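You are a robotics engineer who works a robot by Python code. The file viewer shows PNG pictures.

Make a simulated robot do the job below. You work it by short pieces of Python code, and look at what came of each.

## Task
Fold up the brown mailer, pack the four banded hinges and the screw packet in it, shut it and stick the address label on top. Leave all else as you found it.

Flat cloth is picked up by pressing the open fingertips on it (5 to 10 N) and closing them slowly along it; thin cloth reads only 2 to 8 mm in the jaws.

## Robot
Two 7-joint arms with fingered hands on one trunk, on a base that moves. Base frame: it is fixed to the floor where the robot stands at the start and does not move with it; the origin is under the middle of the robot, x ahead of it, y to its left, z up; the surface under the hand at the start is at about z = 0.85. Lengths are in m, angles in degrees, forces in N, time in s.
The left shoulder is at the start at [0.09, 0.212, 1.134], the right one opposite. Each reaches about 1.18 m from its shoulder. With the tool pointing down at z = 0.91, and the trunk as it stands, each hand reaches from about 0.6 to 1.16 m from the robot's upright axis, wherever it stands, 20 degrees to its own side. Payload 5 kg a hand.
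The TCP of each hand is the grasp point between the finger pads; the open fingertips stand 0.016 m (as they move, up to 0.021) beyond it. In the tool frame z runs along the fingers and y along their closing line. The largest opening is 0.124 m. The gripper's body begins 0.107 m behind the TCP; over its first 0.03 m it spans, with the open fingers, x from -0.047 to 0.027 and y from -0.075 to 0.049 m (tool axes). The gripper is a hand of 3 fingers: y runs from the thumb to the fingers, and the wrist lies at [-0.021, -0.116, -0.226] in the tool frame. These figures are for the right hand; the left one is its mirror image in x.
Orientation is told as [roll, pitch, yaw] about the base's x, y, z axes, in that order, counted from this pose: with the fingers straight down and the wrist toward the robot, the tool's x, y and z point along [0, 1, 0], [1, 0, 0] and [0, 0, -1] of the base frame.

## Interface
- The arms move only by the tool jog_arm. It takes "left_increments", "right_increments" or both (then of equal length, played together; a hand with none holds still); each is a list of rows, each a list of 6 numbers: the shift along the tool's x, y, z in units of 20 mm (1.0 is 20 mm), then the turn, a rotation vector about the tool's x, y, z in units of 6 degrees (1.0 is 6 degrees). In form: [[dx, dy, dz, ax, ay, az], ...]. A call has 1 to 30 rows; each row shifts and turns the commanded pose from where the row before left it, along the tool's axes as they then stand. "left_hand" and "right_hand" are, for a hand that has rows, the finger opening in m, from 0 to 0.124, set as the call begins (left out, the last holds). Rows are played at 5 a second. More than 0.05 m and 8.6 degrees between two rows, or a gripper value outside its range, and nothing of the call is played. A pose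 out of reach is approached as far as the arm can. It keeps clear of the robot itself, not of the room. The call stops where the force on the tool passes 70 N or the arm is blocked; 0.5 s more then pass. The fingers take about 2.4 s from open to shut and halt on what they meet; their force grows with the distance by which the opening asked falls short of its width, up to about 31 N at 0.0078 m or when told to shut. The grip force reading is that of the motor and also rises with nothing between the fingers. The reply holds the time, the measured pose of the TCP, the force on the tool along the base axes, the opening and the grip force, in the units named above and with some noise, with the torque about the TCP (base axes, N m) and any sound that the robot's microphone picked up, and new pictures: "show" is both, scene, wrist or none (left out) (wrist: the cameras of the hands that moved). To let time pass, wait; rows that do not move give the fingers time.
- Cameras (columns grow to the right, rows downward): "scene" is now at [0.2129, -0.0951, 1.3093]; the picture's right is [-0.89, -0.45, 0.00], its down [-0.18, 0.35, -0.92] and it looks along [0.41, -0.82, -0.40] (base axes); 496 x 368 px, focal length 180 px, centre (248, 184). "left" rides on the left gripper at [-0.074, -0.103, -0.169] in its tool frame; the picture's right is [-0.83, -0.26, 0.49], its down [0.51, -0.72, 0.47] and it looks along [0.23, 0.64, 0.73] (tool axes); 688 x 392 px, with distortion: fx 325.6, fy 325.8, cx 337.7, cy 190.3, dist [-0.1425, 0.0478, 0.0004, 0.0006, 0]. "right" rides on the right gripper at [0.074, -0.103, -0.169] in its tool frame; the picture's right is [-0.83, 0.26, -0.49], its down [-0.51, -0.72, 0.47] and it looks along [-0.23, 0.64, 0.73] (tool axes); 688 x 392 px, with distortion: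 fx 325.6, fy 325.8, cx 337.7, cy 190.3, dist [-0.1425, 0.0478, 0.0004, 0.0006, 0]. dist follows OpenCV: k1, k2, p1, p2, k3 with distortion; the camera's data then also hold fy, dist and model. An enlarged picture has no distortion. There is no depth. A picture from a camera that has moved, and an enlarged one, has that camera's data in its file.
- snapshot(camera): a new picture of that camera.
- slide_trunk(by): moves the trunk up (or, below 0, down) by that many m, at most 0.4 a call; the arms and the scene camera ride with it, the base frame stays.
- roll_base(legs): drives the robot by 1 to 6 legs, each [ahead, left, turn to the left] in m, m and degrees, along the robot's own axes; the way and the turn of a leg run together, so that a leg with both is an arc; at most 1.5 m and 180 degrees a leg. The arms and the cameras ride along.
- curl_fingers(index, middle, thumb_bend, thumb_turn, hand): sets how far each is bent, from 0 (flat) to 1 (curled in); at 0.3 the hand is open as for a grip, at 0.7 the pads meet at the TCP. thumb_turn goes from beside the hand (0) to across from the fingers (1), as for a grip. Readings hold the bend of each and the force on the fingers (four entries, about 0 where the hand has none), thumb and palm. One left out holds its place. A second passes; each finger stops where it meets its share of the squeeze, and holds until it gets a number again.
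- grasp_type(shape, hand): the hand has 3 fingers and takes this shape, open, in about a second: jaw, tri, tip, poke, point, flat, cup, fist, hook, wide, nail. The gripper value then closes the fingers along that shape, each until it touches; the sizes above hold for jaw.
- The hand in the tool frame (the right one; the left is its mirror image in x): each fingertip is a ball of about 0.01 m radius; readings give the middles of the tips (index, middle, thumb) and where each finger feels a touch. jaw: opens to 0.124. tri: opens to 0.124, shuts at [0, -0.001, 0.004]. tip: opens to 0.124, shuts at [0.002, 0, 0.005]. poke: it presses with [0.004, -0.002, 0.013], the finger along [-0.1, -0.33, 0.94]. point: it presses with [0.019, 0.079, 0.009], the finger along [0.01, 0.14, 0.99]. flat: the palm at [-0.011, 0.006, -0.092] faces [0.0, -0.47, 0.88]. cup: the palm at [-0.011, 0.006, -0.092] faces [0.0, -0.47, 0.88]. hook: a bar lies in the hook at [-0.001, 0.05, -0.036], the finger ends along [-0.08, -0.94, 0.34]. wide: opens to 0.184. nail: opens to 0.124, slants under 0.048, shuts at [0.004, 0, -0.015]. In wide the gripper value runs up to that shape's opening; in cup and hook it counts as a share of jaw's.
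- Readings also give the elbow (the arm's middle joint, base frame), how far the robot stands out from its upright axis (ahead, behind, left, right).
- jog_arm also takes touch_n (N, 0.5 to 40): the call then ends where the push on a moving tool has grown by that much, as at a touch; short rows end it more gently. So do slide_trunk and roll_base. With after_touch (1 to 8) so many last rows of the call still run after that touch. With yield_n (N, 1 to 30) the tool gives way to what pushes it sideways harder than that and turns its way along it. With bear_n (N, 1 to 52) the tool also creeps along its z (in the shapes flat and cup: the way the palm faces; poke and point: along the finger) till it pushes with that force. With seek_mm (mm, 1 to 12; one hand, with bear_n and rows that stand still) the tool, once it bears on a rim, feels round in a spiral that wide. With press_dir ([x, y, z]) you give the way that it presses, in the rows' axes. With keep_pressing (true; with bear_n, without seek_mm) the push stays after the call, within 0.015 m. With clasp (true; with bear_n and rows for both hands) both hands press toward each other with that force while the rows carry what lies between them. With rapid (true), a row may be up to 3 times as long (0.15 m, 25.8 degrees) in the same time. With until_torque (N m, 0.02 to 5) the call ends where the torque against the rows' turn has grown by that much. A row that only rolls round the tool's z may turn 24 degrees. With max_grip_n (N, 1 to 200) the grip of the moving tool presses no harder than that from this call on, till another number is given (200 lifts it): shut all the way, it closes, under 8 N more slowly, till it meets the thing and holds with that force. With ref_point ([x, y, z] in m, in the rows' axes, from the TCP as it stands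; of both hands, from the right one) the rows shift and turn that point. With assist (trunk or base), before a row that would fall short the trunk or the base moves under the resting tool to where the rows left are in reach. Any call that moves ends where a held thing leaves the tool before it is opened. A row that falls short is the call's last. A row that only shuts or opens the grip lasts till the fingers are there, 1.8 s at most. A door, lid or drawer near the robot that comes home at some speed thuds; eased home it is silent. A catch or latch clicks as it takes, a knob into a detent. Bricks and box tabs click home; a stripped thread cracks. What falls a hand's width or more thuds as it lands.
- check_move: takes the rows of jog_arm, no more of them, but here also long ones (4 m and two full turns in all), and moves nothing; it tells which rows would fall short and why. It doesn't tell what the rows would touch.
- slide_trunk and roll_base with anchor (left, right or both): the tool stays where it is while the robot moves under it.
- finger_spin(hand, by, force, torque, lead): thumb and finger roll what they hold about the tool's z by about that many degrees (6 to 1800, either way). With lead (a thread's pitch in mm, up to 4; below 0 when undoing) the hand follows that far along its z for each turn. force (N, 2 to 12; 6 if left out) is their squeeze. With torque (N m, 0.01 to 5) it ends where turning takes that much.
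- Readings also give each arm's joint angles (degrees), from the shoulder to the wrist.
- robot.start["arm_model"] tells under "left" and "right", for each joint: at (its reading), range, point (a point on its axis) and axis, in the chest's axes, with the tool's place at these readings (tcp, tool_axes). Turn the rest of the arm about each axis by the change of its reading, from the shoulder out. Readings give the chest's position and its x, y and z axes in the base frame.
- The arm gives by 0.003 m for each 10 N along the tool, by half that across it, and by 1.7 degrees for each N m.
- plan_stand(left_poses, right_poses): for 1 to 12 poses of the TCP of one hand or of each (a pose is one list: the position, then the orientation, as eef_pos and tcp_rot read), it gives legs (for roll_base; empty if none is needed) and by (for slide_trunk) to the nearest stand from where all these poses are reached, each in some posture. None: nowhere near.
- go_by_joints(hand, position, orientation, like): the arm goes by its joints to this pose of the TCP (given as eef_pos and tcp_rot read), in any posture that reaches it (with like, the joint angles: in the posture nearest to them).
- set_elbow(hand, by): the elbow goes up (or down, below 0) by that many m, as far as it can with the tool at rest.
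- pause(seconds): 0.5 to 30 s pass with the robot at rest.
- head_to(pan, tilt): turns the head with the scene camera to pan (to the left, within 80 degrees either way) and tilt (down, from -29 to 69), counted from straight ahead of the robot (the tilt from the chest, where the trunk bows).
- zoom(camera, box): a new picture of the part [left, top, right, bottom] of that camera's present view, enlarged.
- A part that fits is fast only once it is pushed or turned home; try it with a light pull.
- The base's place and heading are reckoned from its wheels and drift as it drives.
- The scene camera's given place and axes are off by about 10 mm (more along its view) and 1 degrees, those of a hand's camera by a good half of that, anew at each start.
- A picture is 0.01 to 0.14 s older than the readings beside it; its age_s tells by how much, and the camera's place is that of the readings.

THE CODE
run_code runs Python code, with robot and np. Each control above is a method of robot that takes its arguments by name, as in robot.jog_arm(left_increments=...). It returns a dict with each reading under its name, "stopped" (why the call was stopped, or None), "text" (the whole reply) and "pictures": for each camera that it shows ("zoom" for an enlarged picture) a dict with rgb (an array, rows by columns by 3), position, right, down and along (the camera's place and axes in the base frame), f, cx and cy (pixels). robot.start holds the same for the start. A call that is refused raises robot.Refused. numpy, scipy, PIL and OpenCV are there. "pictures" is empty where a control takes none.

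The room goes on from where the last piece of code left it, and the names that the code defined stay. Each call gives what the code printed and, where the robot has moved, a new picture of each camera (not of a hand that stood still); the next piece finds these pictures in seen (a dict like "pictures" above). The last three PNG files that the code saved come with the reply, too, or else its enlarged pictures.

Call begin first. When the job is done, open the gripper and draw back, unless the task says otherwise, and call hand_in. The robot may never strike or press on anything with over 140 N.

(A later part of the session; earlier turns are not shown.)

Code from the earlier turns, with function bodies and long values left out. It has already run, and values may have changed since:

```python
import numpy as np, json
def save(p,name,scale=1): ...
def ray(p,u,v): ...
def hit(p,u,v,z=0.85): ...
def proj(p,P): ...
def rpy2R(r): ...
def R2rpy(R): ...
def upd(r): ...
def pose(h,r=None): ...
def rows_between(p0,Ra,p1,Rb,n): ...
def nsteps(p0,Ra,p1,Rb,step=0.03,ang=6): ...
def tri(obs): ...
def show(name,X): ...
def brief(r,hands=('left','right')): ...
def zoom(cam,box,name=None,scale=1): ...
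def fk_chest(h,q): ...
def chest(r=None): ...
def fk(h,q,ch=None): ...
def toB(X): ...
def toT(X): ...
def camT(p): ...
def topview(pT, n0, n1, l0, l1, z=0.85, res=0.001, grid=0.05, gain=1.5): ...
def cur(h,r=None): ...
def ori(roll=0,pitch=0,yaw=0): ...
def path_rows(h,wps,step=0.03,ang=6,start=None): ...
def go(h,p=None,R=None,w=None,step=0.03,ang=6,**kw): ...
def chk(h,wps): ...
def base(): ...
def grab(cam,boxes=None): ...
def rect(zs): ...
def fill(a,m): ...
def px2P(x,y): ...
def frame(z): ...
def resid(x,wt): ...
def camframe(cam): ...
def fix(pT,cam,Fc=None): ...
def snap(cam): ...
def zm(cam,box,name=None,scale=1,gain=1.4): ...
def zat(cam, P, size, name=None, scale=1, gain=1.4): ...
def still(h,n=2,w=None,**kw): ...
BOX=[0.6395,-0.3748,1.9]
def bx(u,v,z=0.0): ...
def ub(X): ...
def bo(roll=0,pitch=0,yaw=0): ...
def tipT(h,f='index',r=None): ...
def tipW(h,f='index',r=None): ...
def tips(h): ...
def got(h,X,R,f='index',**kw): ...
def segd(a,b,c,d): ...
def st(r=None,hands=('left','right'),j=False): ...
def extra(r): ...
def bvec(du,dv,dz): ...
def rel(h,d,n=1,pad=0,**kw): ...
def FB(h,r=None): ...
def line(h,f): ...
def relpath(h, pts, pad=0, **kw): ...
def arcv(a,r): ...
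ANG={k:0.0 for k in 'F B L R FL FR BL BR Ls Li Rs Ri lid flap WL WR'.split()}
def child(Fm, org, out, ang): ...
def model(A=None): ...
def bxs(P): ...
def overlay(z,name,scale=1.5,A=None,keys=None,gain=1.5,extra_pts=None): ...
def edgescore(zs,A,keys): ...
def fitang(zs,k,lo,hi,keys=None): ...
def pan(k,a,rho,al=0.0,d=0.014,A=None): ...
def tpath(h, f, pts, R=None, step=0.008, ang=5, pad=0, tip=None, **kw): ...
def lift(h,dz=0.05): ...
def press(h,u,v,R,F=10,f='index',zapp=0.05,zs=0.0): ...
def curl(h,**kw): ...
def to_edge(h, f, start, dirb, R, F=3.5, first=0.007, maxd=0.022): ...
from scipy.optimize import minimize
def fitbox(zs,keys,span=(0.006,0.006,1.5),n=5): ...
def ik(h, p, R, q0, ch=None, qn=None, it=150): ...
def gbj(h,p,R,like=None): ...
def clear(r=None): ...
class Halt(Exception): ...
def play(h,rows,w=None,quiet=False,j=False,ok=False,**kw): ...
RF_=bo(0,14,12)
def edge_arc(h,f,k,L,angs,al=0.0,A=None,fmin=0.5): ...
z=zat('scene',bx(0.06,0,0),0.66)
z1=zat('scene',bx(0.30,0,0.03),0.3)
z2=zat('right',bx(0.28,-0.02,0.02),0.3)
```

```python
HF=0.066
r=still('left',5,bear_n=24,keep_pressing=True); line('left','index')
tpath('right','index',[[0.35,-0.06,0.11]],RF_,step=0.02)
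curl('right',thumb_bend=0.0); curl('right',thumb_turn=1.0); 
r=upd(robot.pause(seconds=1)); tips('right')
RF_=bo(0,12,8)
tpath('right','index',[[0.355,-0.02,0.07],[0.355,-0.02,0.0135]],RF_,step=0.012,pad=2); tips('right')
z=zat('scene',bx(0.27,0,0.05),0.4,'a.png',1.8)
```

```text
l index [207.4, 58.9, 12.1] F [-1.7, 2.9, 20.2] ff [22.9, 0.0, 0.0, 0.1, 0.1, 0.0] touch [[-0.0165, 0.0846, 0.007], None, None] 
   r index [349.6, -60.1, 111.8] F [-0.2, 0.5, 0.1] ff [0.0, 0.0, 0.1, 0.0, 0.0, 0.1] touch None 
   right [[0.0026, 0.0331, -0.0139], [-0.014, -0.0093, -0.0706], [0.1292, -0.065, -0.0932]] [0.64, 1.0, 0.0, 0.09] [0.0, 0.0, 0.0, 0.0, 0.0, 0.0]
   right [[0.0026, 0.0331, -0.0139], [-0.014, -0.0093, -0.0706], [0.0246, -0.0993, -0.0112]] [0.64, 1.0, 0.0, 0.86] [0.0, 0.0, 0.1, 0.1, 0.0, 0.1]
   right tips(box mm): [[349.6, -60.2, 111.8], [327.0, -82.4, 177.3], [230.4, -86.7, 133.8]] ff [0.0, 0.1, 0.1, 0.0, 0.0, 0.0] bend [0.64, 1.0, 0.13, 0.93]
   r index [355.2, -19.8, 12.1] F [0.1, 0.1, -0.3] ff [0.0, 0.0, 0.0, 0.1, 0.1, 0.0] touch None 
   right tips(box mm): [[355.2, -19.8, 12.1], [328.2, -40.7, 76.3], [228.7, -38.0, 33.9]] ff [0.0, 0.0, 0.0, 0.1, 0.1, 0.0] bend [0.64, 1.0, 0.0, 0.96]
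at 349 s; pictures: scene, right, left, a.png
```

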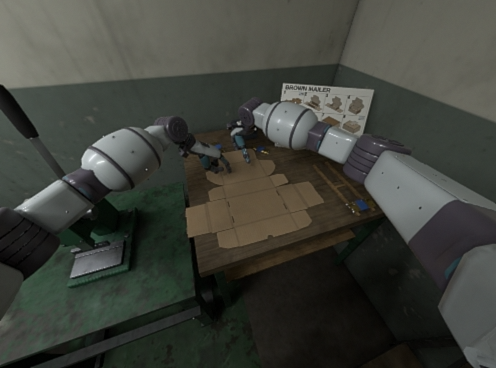

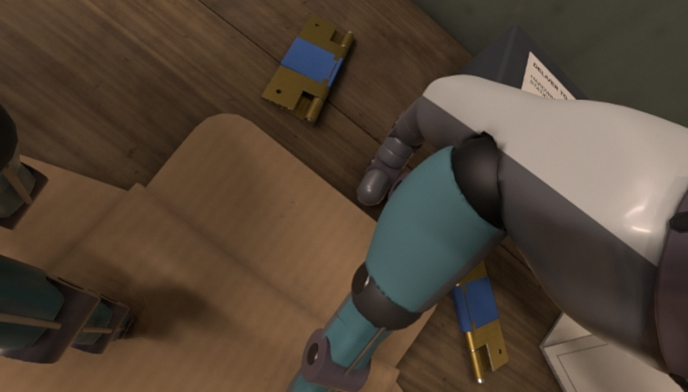

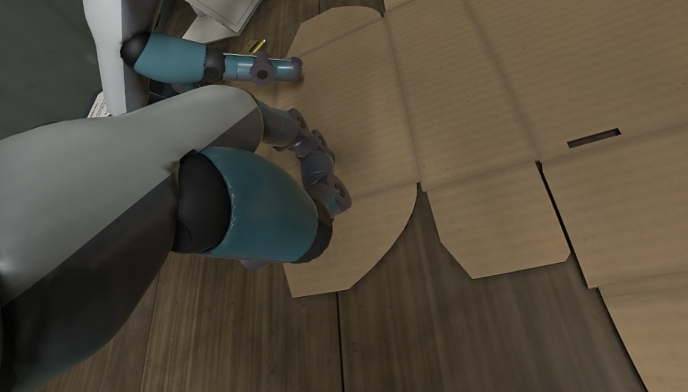

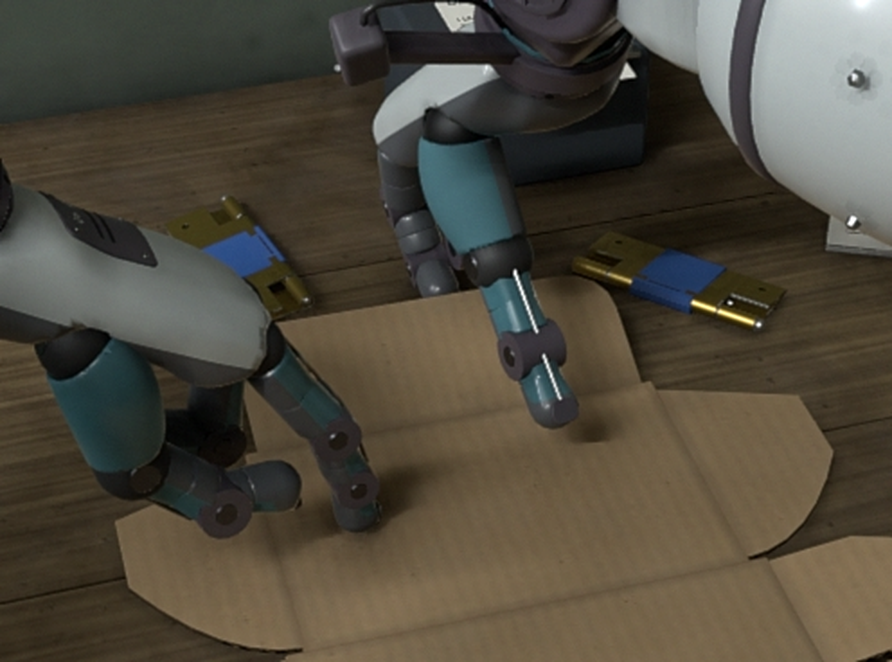

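```python
def arc(h,f,k,angs,rho,al,R=None,d=0.012,A=None,pre=None,da=5,step=0.006):
    for i,(a0,a1) in enumerate(zip(angs[:-1],angs[1:])):
        n=max(1,int(np.ceil(abs(a1-a0)/da)))
        pts=[pan(k,a,rho,al,d,A) for a in np.linspace(a0,a1,n+1)[(0 if i==0 else 1):]]
        r=tpath(h,f,(pre if (pre is not None and i==0) else [])+pts,R,step=step,pad=3)
    return r
print(pan('flap',26,0.054,-0.02,0.012))
arc('right','index','flap',[26,45,70,88,100],0.054,-0.02,RF_,pre=[[0.328,-0.02,0.0135]]); line('left','index')
z2=zat('right',bx(0.26,0.0,0.03),0.3); z1=zat('scene',bx(0.27,0,0.03),0.3); fitang([z1,z2],'flap',70,120); overlay(z1,'a.png',1.6)
tpath('right','index',[pan('flap',a,0.054,-0.02,0.012) for a in (85,70,55)]+[[0.335,-0.02,0.09]],RF_,pad=2)
z=zat('scene',bx(0.06,0,0),0.66); fitbox([z],['F','FL','FR','R','Ri','Li','L','WR'],span=(0.008,0.008,2),n=5)
z2=zat('right',bx(0.26,0.0,0.03),0.3); z1=zat('scene',bx(0.27,0,0.03),0.3); fitang([z1,z2],'flap',40,100); overlay(z1,'b.png',1.6)
```

```text
[ 0.32229533 -0.02        0.01588651]
   r index [318.7, -21.0, 30.9] F [0.5, 1.9, -3.0] ff [4.2, 1.5, 0.0, 0.0, 0.0, 0.0] touch [[0.0028, 0.0302, -0.0179], [-0.015, 0.0311, -0.0272], None] 
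   r index [301.0, -20.7, 45.3] F [3.2, -1.2, -2.4] ff [4.7, 2.5, 0.0, 0.1, 0.0, 0.0] touch [[0.0027, 0.0308, -0.0153], [-0.0152, 0.0279, -0.0262], None] 
   r index [280.3, -16.3, 61.0] F [2.9, -0.2, -1.9] ff [3.1, 0.1, 0.1, 0.1, 0.0, 0.0] touch [[0.0037, 0.0291, -0.0123], None, None] 
   r index [273.2, -19.8, 59.8] F [3.1, 1.7, -0.3] ff [3.1, 0.0, 0.0, 0.0, 0.0, 0.0] touch [[0.004, 0.0294, -0.0106], None, None] 
   l index [207.1, 56.9, 11.8] F [-1.6, 3.4, 23.6] ff [23.4, 0.0, 0.1, 0.0, 0.0, 0.0] touch [[-0.0179, 0.0846, 0.007], None, None] 
flap 97.5
   r index [328.0, -23.5, 89.9] F [0.1, -0.2, 0.1] ff [0.0, 0.1, 0.0, 0.0, 0.0, 0.1] touch None 
BOX [0.6359, -0.3675, 0.43]
flap 64.0
at 362 s; pictures: scene, right, left, a.png, b.png
```

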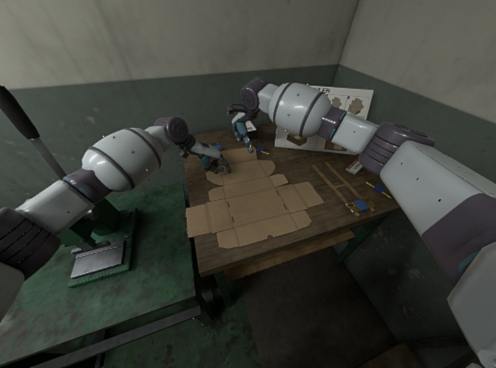

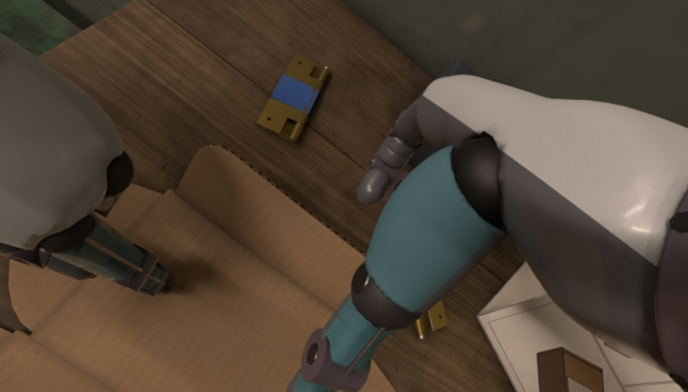

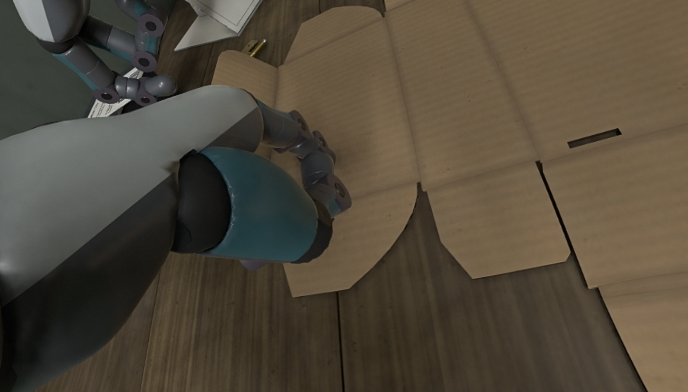

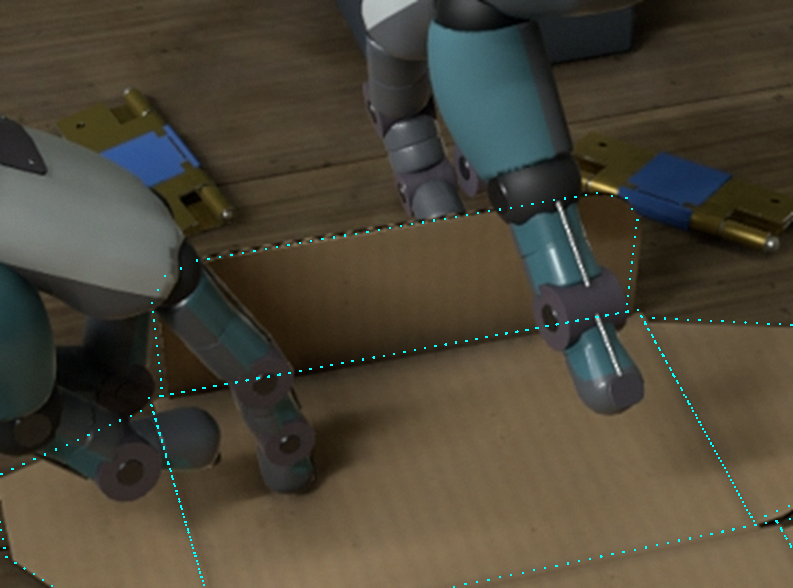

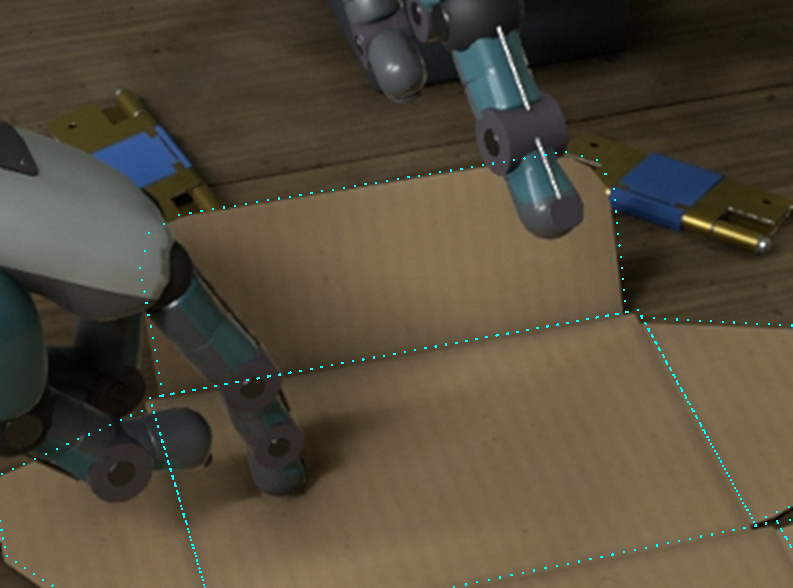

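```python
lift('left',0.05)
RL=bo(0,0,-85)
press('left',-0.015,0.171,RL,18,zapp=0.06); st(hands=['left'],j=True)
RF_=bo(0,8,15)
def hookpt(th,fl=76,lid=5,rho=0.052,al=0.03): return pan('flap',fl,rho,al,0.012,A={'B':th,'lid':lid})
for th in (0,45,90,135): print(hookpt(th).round(3))
chk('right',[(bx(*hookpt(th))-RF_@tipT('right'),RF_) for th in range(0,136,15)])
tpath('right','index',[[0.335,0.03,0.09],pan('flap',52,0.052,0.03,0.012)],RF_,step=0.012,pad=1)
z=zat('scene',bx(0.06,0,0),0.66); fitbox([z],['F','FL','FR','R','Ri','WL','WR'],span=(0.008,0.008,2),n=5); overlay(z,'a.png',1.8)
```

```text
l index [-16.5, 173.5, 16.2] F [0.2, 0.2, 0.7] ff [0.0, 0.1, 0.1, 0.0, 0.1, 0.0] touch None 
   l index [-16.8, 171.2, 12.6] F [0.3, 3.9, 10.9] ff [14.1, 0.0, 0.1, 0.0, 0.0, 0.0] touch [[-0.0216, 0.0818, 0.0068], None, None] 
t=369.0
  l p=[0.6292, -0.1177, 0.8581] rpy=[-0.2, -1.9, -84.4] F=[-0.3, 5.5, 14.8] w=0.0000 gf=0.0 el=[0.37, 0.35, 1.06] j=[81.0, 43.0, -69.0, 109.0, 86.0, -61.0, -33.0] ff=[14.1, 0.0, 0.1, 0.0, 0.0, 0.0]
  clear {'lever': 0.184, 'press': 0.17, 'shelf': 0.225, 'elbz': 0.209}
[0.288 0.03  0.064]
[0.18  0.03  0.202]
[0.007 0.03  0.223]
[-0.131  0.03   0.116]
right hand would fall short: row 9, 10 (row 9: joint 4 at its end (1 is at the shoulder); short by 0.036 m and 0.0 degrees; the last pose is in reach with the trunk moved by 0.1 m; with assist the robot looks for a place from which the rows are in reach)
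   r index [311.3, 30.0, 42.6] F [4.5, 0.2, 9.0] ff [0.0, 9.6, 0.0, 0.0, 0.0, 0.1] touch [None, [-0.0128, 0.0129, -0.0308], None] 
BOX [0.6362, -0.365, 0.61]
at 372 s; pictures: scene, right, left, a.png
```

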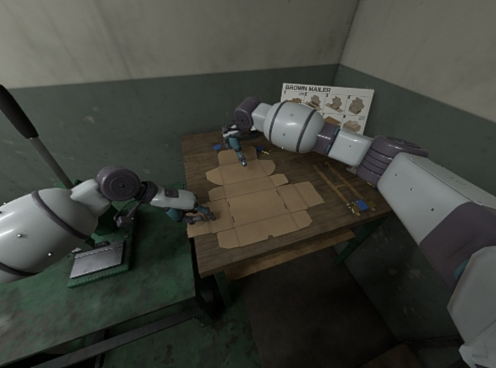

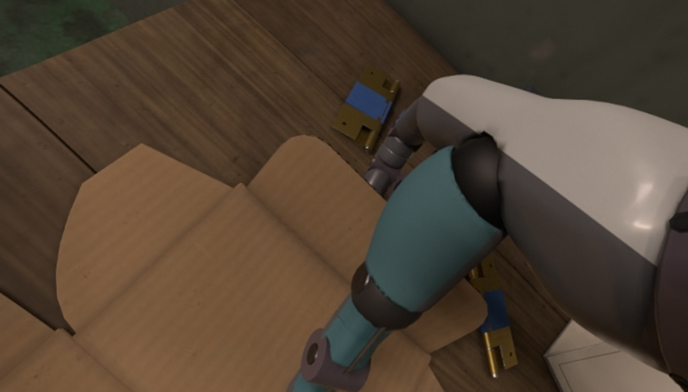

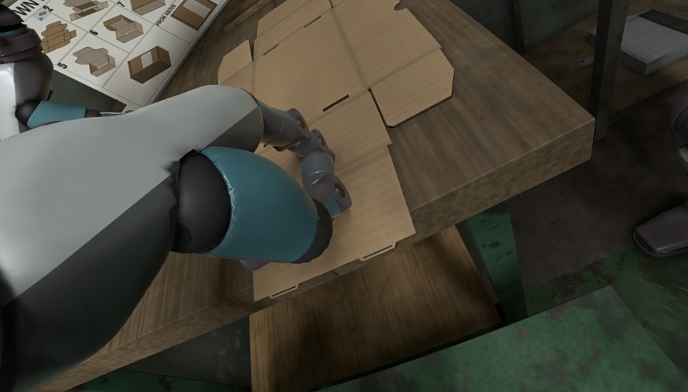

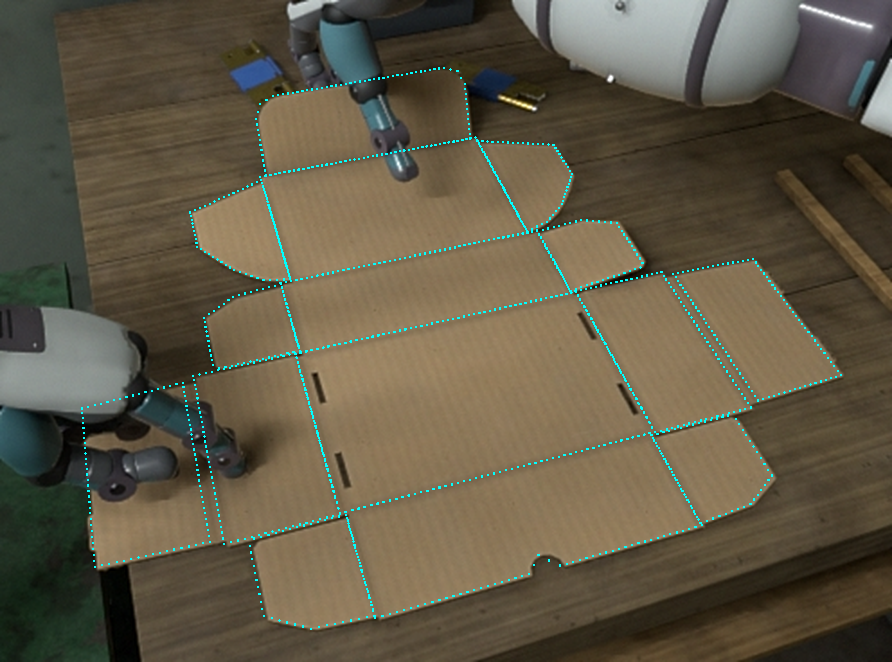

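```python
rel('right',bvec(0.02,0,0.06),n=6,quiet=True); line('right','index')
r=upd(robot.grasp_type(shape='poke',hand='right')); r=upd(robot.pause(seconds=1.5)); print(r['right_fingertips'])
def hookR(th): return bo(0,16+6*th/135,12+25*th/135)
chk('right',[(bx(*hookpt(th))-hookR(th)@tipT('right'),hookR(th)) for th in range(0,136,15)])
z2=zat('right',bx(0.26,0.0,0.03),0.3); z1=zat('scene',bx(0.27,0,0.03),0.3); fitang([z1,z2],'flap',40,100); overlay(z1,'b.png',1.6)
tpath('right','index',[[0.335,0.03,0.08],pan('flap',50,0.054,0.03,0.012)],hookR(0),step=0.012,pad=1)
tpath('right','index',[pan('flap',a,0.053,0.03,0.012) for a in (58,66,72,76)],hookR(0),step=0.005,pad=3)
```

```text
r index [328.6, 28.5, 98.5] F [-0.6, -1.0, -0.6] ff [0.0, 0.1, 0.1, 0.0, 0.0, 0.1] touch None 
[[0.0035, 0.0021, 0.0039], [-0.0132, -0.0054, -0.0563], [0.0097, -0.004, -0.0504]]
every row is in reach
flap 65.5
   r index [310.5, 31.3, 36.1] F [-0.1, -0.1, 0.2] ff [0.0, 0.0, 0.1, 0.1, 0.0, 0.1] touch None 
   r index [295.4, 30.4, 50.6] F [0.7, -0.2, 0.0] ff [1.3, 0.0, 0.1, 0.0, 0.1, 0.1] touch [[0.0053, -0.0051, 0.0042], None, None]
at 382 s; pictures: scene, right, left, b.png
```

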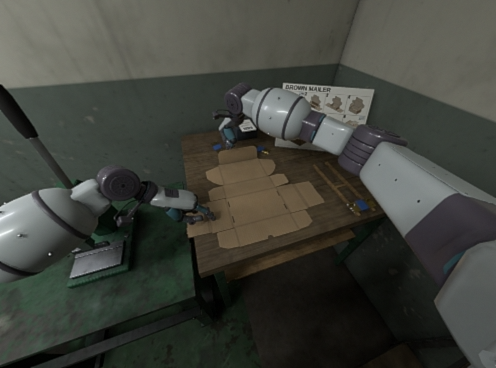

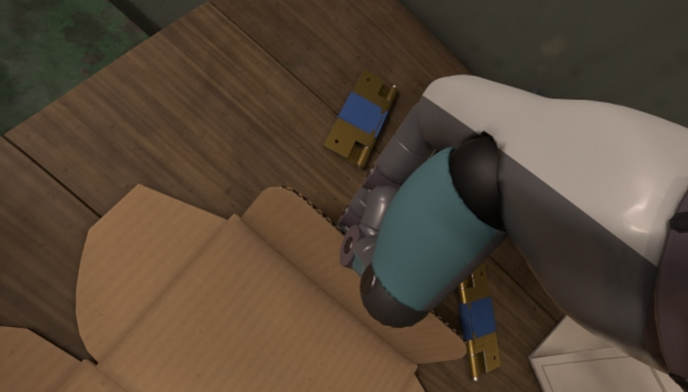

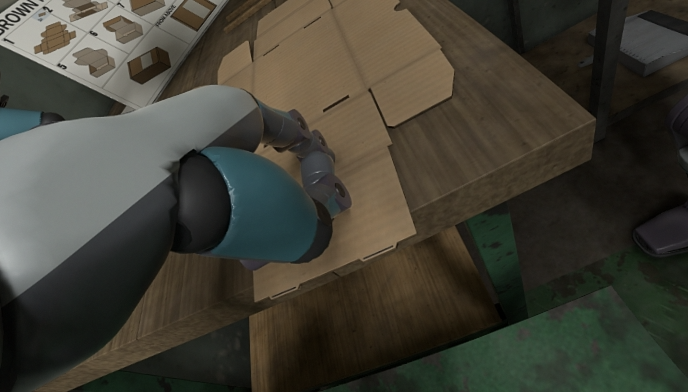

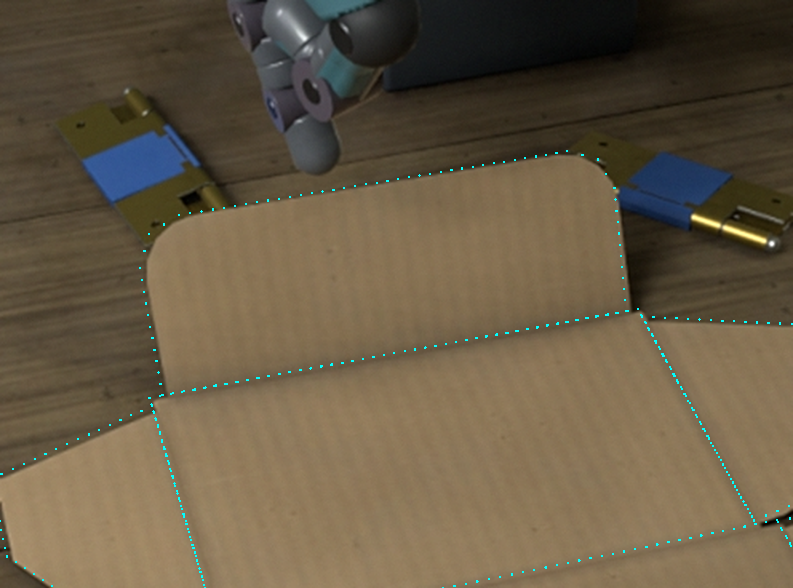

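```python
def swing(t0,t1,fl,lid,rho,al=0.03,pad=3):
    ths=np.linspace(t0,t1,max(2,int(abs(t1-t0)/2.5)+1))
    g=lambda x,i: np.interp(i,[0,len(ths)-1],x) if isinstance(x,(list,tuple)) else x
    return tpath('right','index',[hookpt(t,g(fl,i),g(lid,i),g(rho,i),g(al,i)) for i,t in enumerate(ths)],[hookR(t) for t in ths],step=0.013,pad=pad)
swing(0,8,(80,80),(0,5),(0.051,0.047))
swing(8,25,80,(5,8),0.047)
z=zat('scene',bx(0.15,0,0.06),0.55); z2=snap('left')
def fit2(zs,ks,rngs,keys,stepa=2):
    import itertools
    best=max(itertools.product(*[np.arange(a,b+.1,stepa) for a,b in rngs]),key=lambda t:edgescore(zs,dict(zip(ks,t)),keys))
    s=minimize(lambda t:-edgescore(zs,dict(zip(ks,t)),keys),best,method='Nelder-Mead',options={'initial_simplex':np.vstack([best,np.array(best)+np.eye(len(ks))]),'xatol':0.2,'fatol':0.01})
    for k,a in zip(ks,s.x): ANG[k]=round(float(a),1)
    print({k:ANG[k] for k in ks})
fit2([z],['B','lid'],[(0,40),(-4,30)],['BL','BR','WL','WR']); fitang([z],'flap',60,100); overlay(z,'a.png',2)
```

```text
r index [268.5, 29.3, 96.0] F [1.6, -0.4, 0.4] ff [1.4, 0.1, 0.0, 0.0, 0.0, 0.0] touch [[0.0081, -0.013, 0.0042], None, None] 
   r index [231.1, 27.8, 150.2] F [1.2, 0.1, -0.4] ff [1.2, 0.0, 0.0, 0.0, 0.0, 0.0] touch [[0.0085, -0.0126, 0.0066], None, None] 
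{'B': 14.2, 'lid': 18.9}
flap 76.0
at 387 s; pictures: scene, right, left, a.png
```

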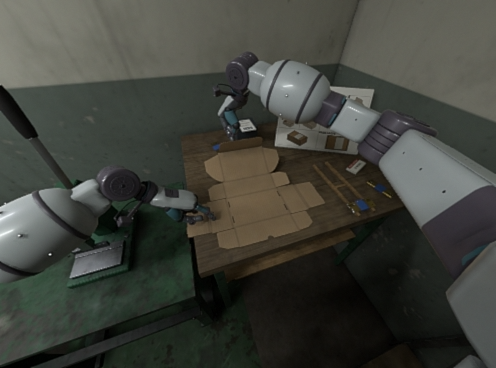

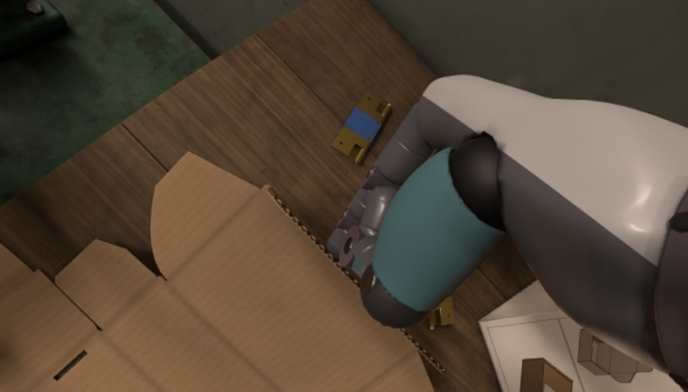

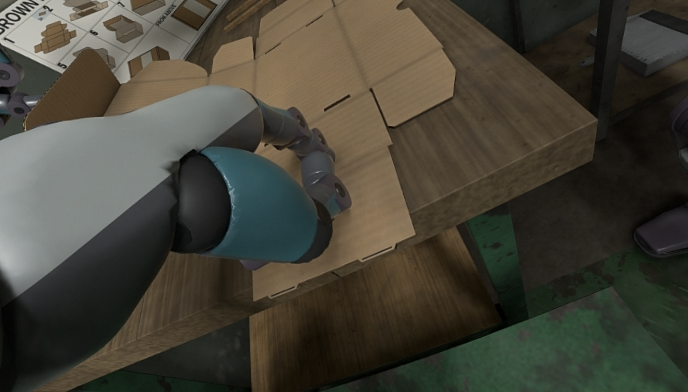

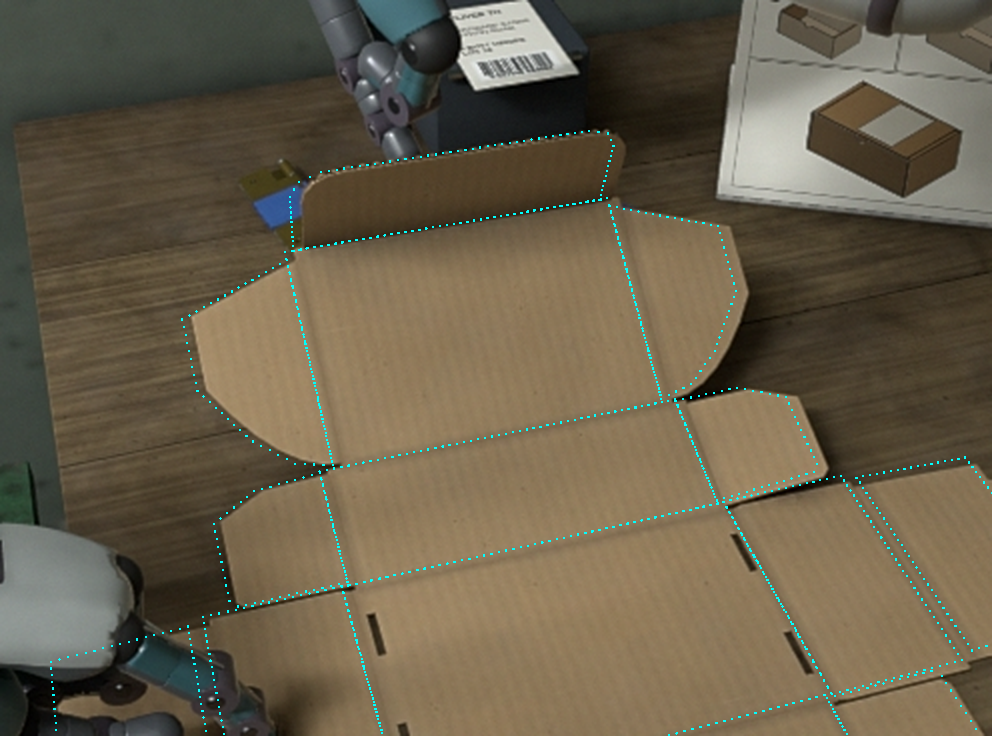

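```python
def fitall(zs,ks,keys,box=True,tries=12,spread=6):
    b0=list(BOX); a0=[ANG[k] for k in ks]; rng=np.random.default_rng(0)
    def sc(x):
        if box: BOX[:]=[b0[0]+x[-3]*0.001,b0[1]+x[-2]*0.001,b0[2]+x[-1]*0.3]
        return -edgescore(zs,{k:a0[i]+x[i] for i,k in enumerate(ks)},keys)
    n=len(ks)+(3 if box else 0); c=[np.zeros(n)]+[rng.normal(size=n)*spread*np.array([1]*len(ks)+[0.5]*(n-len(ks))) for _ in range(150)]
    c.sort(key=sc)
    res=[minimize(sc,x,method='Nelder-Mead',options={'initial_simplex':np.vstack([x,x+2*np.eye(n)]),'xatol':0.2,'fatol':0.05,'maxfev':250}) for x in c[:tries//3]]
    x=min(res,key=lambda s:s.fun).x; sc(x); BOX[:]=[round(float(BOX[0]),4),round(float(BOX[1]),4),round(float(BOX[2]),2)]
    for i,k in enumerate(ks): ANG[k]=round(float(a0[i]+x[i]),1)
    print('BOX',BOX,{k:ANG[k] for k in ks})
z=zat('scene',bx(0.06,0,0.03),0.66); fitbox([z],['F','FL','FR','R','Ri'],span=(0.008,0.008,2),n=5)
fit2([z],['B','lid'],[(0,40),(-4,30)],['BL','BR','WL','WR','flap'])
swing(25,60,(80,78),8,0.047)
z=zat('scene',bx(0.04,0,0.07),0.66); fitbox([z],['F','FL','FR','R','Ri'],span=(0.008,0.008,2),n=5)
fit2([z],['B','lid'],[(30,75),(-4,40)],['BL','BR','WL','WR']); fitang([z],'flap',60,100); overlay(z,'a.png',2)
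```

```text
BOX [0.6325, -0.3685, 0.7]
{'B': 17.4, 'lid': 16.7}
   r index [125.9, 31.3, 218.0] F [-0.2, 0.1, -0.1] ff [0.0, 0.0, 0.1, 0.0, 0.1, 0.0] touch None 
BOX [0.6327, -0.3649, 0.62]
{'B': 72.8, 'lid': 34.6}
flap 100.0
at 390 s; pictures: scene, right, a.png
```

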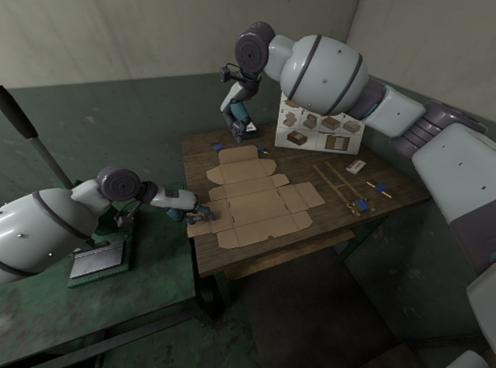

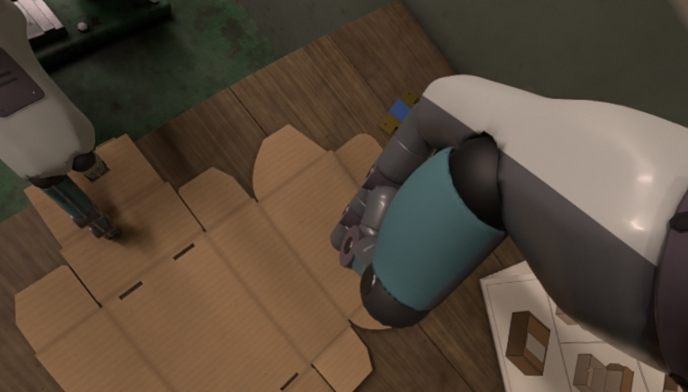

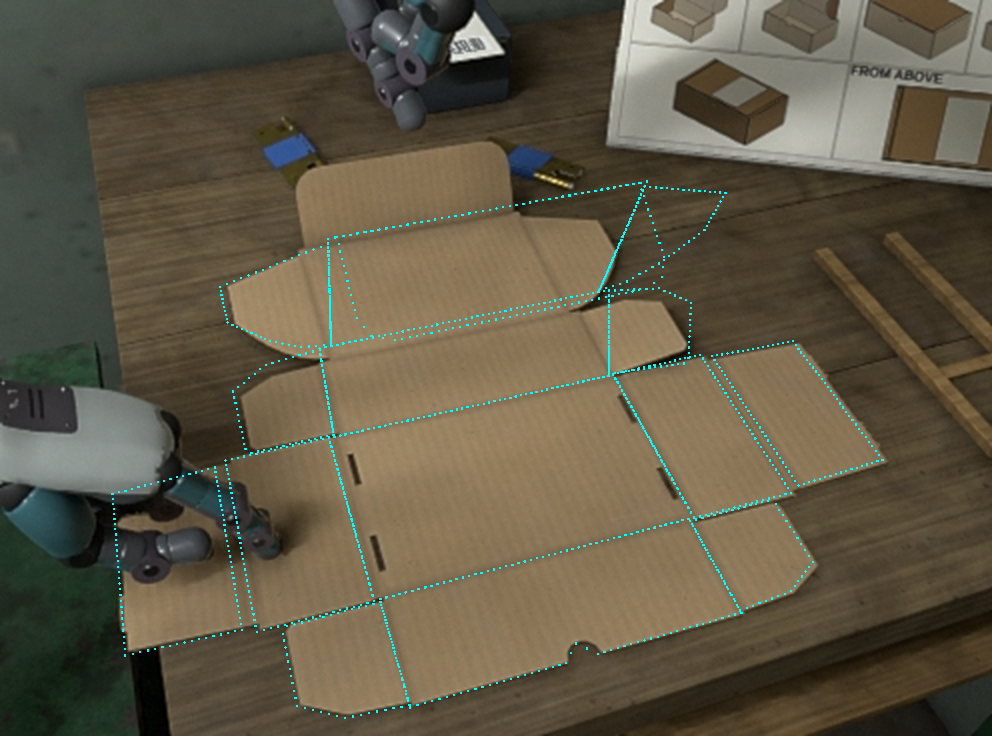

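```python
ANG['flap']=65
z=zat('scene',bx(0.15,0,0.03),0.5); z2=zat('left',bx(0.15,0,0.02),0.4); z3=zat('right',bx(0.1,0.08,0.0),0.4)
fit2([z,z2,z3],['B','lid'],[(0,30),(-20,20)],['BL','BR','WL','WR']); fitang([z,z2],'flap',40,100); overlay(z,'a.png',2); overlay(z2,'b.png',1.4)
```

```text
{'B': 7.6, 'lid': -9.5}
flap 66.5
at 390 s; pictures: a.png, b.png
```

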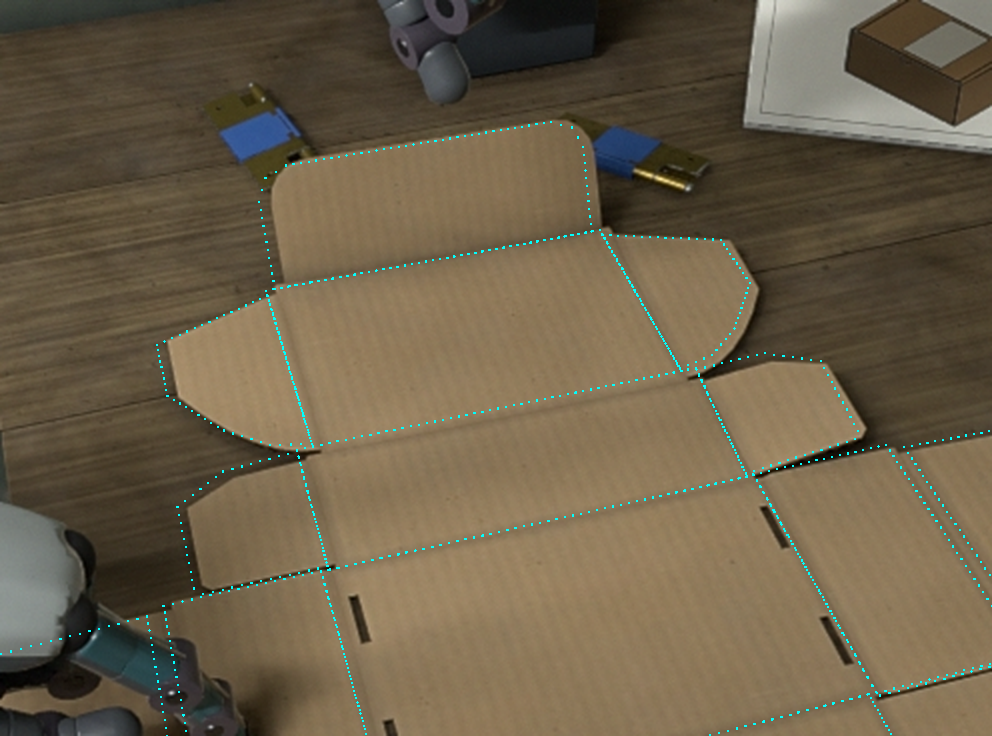

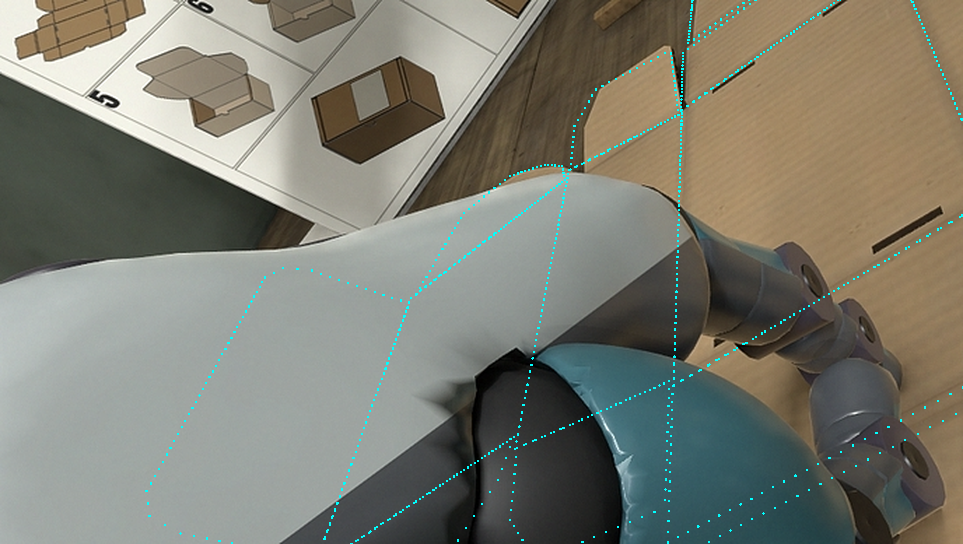

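```python
lift('left',0.05)
RL=bo(0,8,-85)
press('left',0.0,0.05,RL,14,zapp=0.06)
r=upd(robot.grasp_type(shape='jaw',hand='right')); r=still('right',8,0.05)
ANG.update(B=2,lid=-1,flap=65)
r=go('right',bx(0.30,0,0.14),bo(0,12,0),step=0.02); st(j=True)
def looks(P=(0.06,0,0.03),size=0.66): 
    return zat('scene',bx(*P),size)
z=looks(); z3=zat('right',bx(0.25,0.05,0.0),0.35)
fitbox([z],['F','FL','FR','R','Ri'],span=(0.008,0.008,2),n=5)
fitall([z,z3],['B','lid','flap'],['WL','WR','flap','BL','BR','F','FL','FR','R','Ri'],spread=2); overlay(z,'a.png',2); overlay(z3,'b.png',1.3)
```

```text
l index [-0.4, 50.2, 18.2] F [-0.0, -0.5, 0.3] ff [0.1, 0.0, 0.1, 0.0, 0.0, 0.1] touch None 
   l index [2.8, 48.9, 11.8] F [0.4, 3.0, 10.8] ff [13.2, 0.1, 0.0, 0.1, 0.0, 0.0] touch [[-0.0176, 0.084, 0.0077], None, None] 
t=403.7
  r p=[0.9325, -0.3634, 0.9889] rpy=[0.1, 11.9, 0.5] F=[0.3, -0.5, 0.2] w=0.0508 gf=0.0
t=403.7
  l p=[0.6444, -0.2383, 0.8691] rpy=[-0.3, 6.1, -84.3] F=[1.4, 4.3, 12.4] w=0.0002 gf=0.1 el=[0.46, 0.24, 1.06] j=[88.0, 27.0, -74.0, 104.0, 77.0, -68.0, -19.0] ff=[13.5, 0.0, 0.0, 0.0, 0.0, 0.1]
  r p=[0.9325, -0.3634, 0.9889] rpy=[0.1, 11.9, 0.5] F=[0.3, -0.5, 0.2] w=0.0508 gf=0.0 el=[0.51, -0.64, 1.17] j=[100.0, 40.0, -68.0, 79.0, 60.0, -80.0, 40.0] ff=[0.0, 0.1, 0.1, 0.1, 0.1, 0.1]
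  clear {'lever': 0.22, 'press': 0.188, 'shelf': 0.226, 'elbz': 0.209}
BOX [0.6322, -0.3662, 0.45]
BOX [0.6323, -0.3669, 0.09] {'B': 2.4, 'lid': -0.3, 'flap': 63.2}
at 404 s; pictures: scene, right, left, a.png, b.png
```

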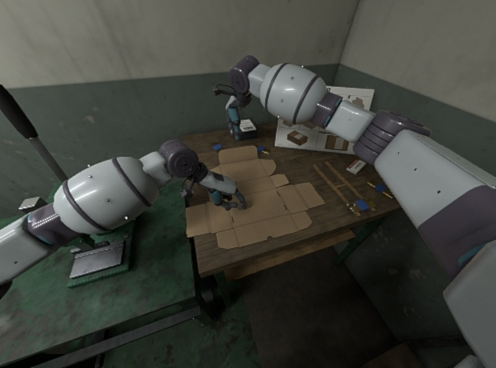

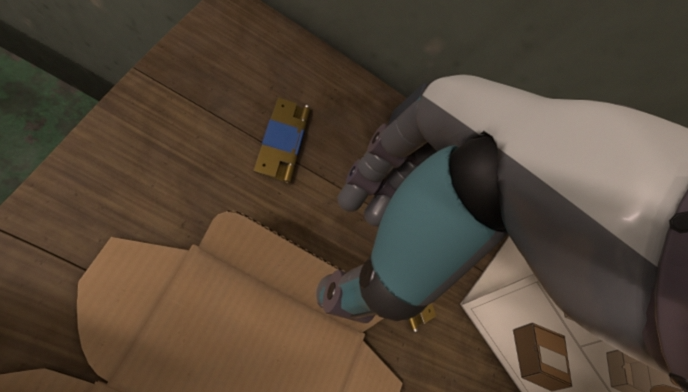

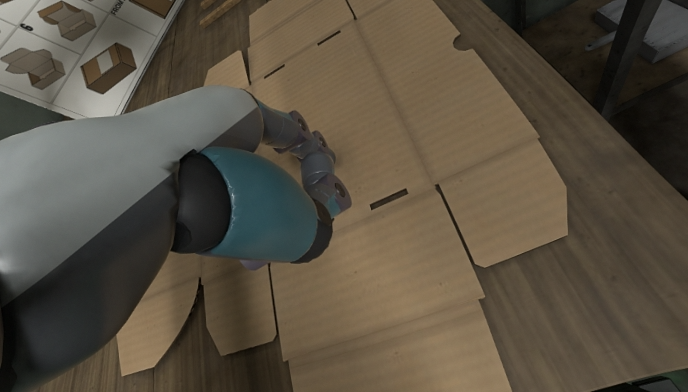

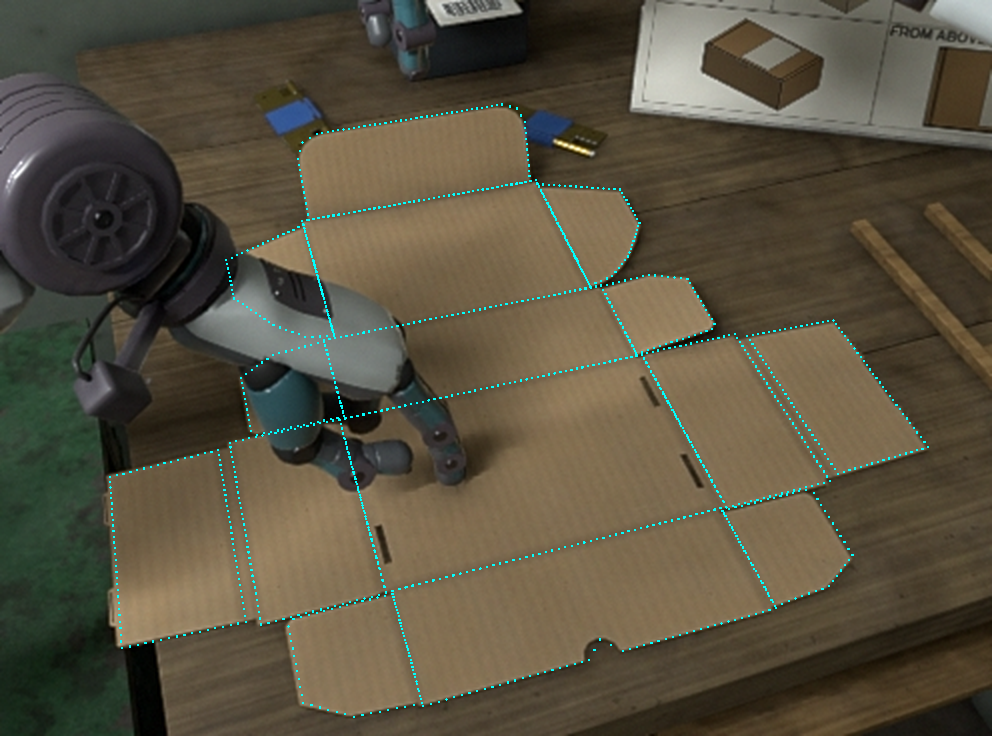

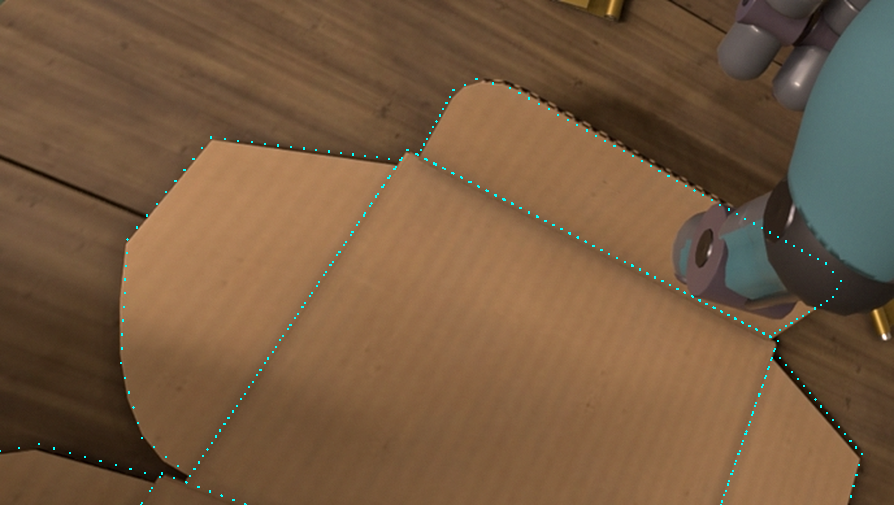

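```python
PAD=np.array([0,0,0.0045])
def pinchpt(th,rho=0.046,al=0.0): return pan('flap',63.2,rho,al,0.0015,A={'B':th,'lid':-0.3})
def pinchR(th): return bo(0,18-0.6*(th-2.4),0)
chk('right',[(bx(*pinchpt(th))-pinchR(th)@PAD,pinchR(th)) for th in (2.4,20,40,60,80)])
tpath('right','thumb',[pinchpt(2.4,0.09),pinchpt(2.4)],pinchR(2.4),tip=PAD,step=0.012,pad=2)
r=still('right',10,0.0,max_grip_n=10); st(r,['right'],True)
ths=np.linspace(2.4,20,9); tpath('right','thumb',[pinchpt(t) for t in ths],[pinchR(t) for t in ths],tip=PAD,step=0.013,pad=3)
ths=np.linspace(20,42,10); tpath('right','thumb',[pinchpt(t) for t in ths],[pinchR(t) for t in ths],tip=PAD,step=0.013,pad=3); st(j=True)
z=looks((0.08,0,0.07)); fit2([z],['B','lid'],[(10,60),(-10,40)],['BL','BR','WL','WR']); fitang([z],'flap',40,100); overlay(z,'a.png',2)
```

```text
every row is in reach
   r thumb [254.8, 4.2, 64.2] F [-0.6, 0.5, 0.4] ff [0.0, 0.0, 0.1, 0.0, 0.0, 0.1] touch None 
t=410.2
  r p=[0.9226, -0.3626, 0.9062] rpy=[0.1, 17.8, 0.3] F=[0.5, 0.3, -0.7] w=0.0010 gf=10.3 el=[0.51, -0.63, 1.13] j=[96.0, 38.0, -69.0, 74.0, 61.0, -79.0, 38.0] ff=[3.5, 4.5, 0.0, 0.1, 7.8, 0.0]
  clear {'lever': 0.22, 'press': 0.188, 'shelf': 0.228, 'elbz': 0.209}
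   r thumb [253.7, -3.3, 118.2] F [-0.3, 0.2, -1.3] ff [3.3, 4.5, 0.0, 0.0, 8.1, 0.0] touch [[0.0096, 0.0008, 0.004], [-0.0151, 0.0003, 0.0045], [-0.0003, -0.0028, 0.0034]] 
   r thumb [195.4, 1.4, 181.0] F [0.4, -2.1, -1.2] ff [3.4, 5.4, 0.0, 0.0, 8.1, 0.0] touch [[0.0096, 0.0005, 0.0048], [-0.0155, 0.0012, 0.0052], [0.0003, -0.0023, 0.0024]] 
t=416.6
  l p=[0.645, -0.2406, 0.8685] rpy=[-0.3, 5.7, -84.3] F=[2.2, 0.5, 14.5] w=0.1190 gf=0.0 el=[0.45, 0.25, 1.06] j=[88.0, 27.0, -74.0, 104.0, 77.0, -68.0, -19.0] ff=[14.6, 0.0, 0.0, 0.1, 0.1, 0.1]
  r p=[0.838, -0.3652, 1.0346] rpy=[0.2, -5.9, -0.0] F=[0.0, -1.5, -1.2] w=0.0011 gf=10.0 el=[0.44, -0.73, 1.17] j=[96.0, 53.0, -66.0, 110.0, 45.0, -78.0, 58.0] ff=[3.4, 5.4, 0.0, 0.0, 8.1, 0.0]
  clear {'lever': 0.218, 'press': 0.187, 'shelf': 0.207, 'elbz': 0.208}
{'B': 29.8, 'lid': 20.7}
flap 95.5
at 417 s; pictures: scene, right, left, a.png
```

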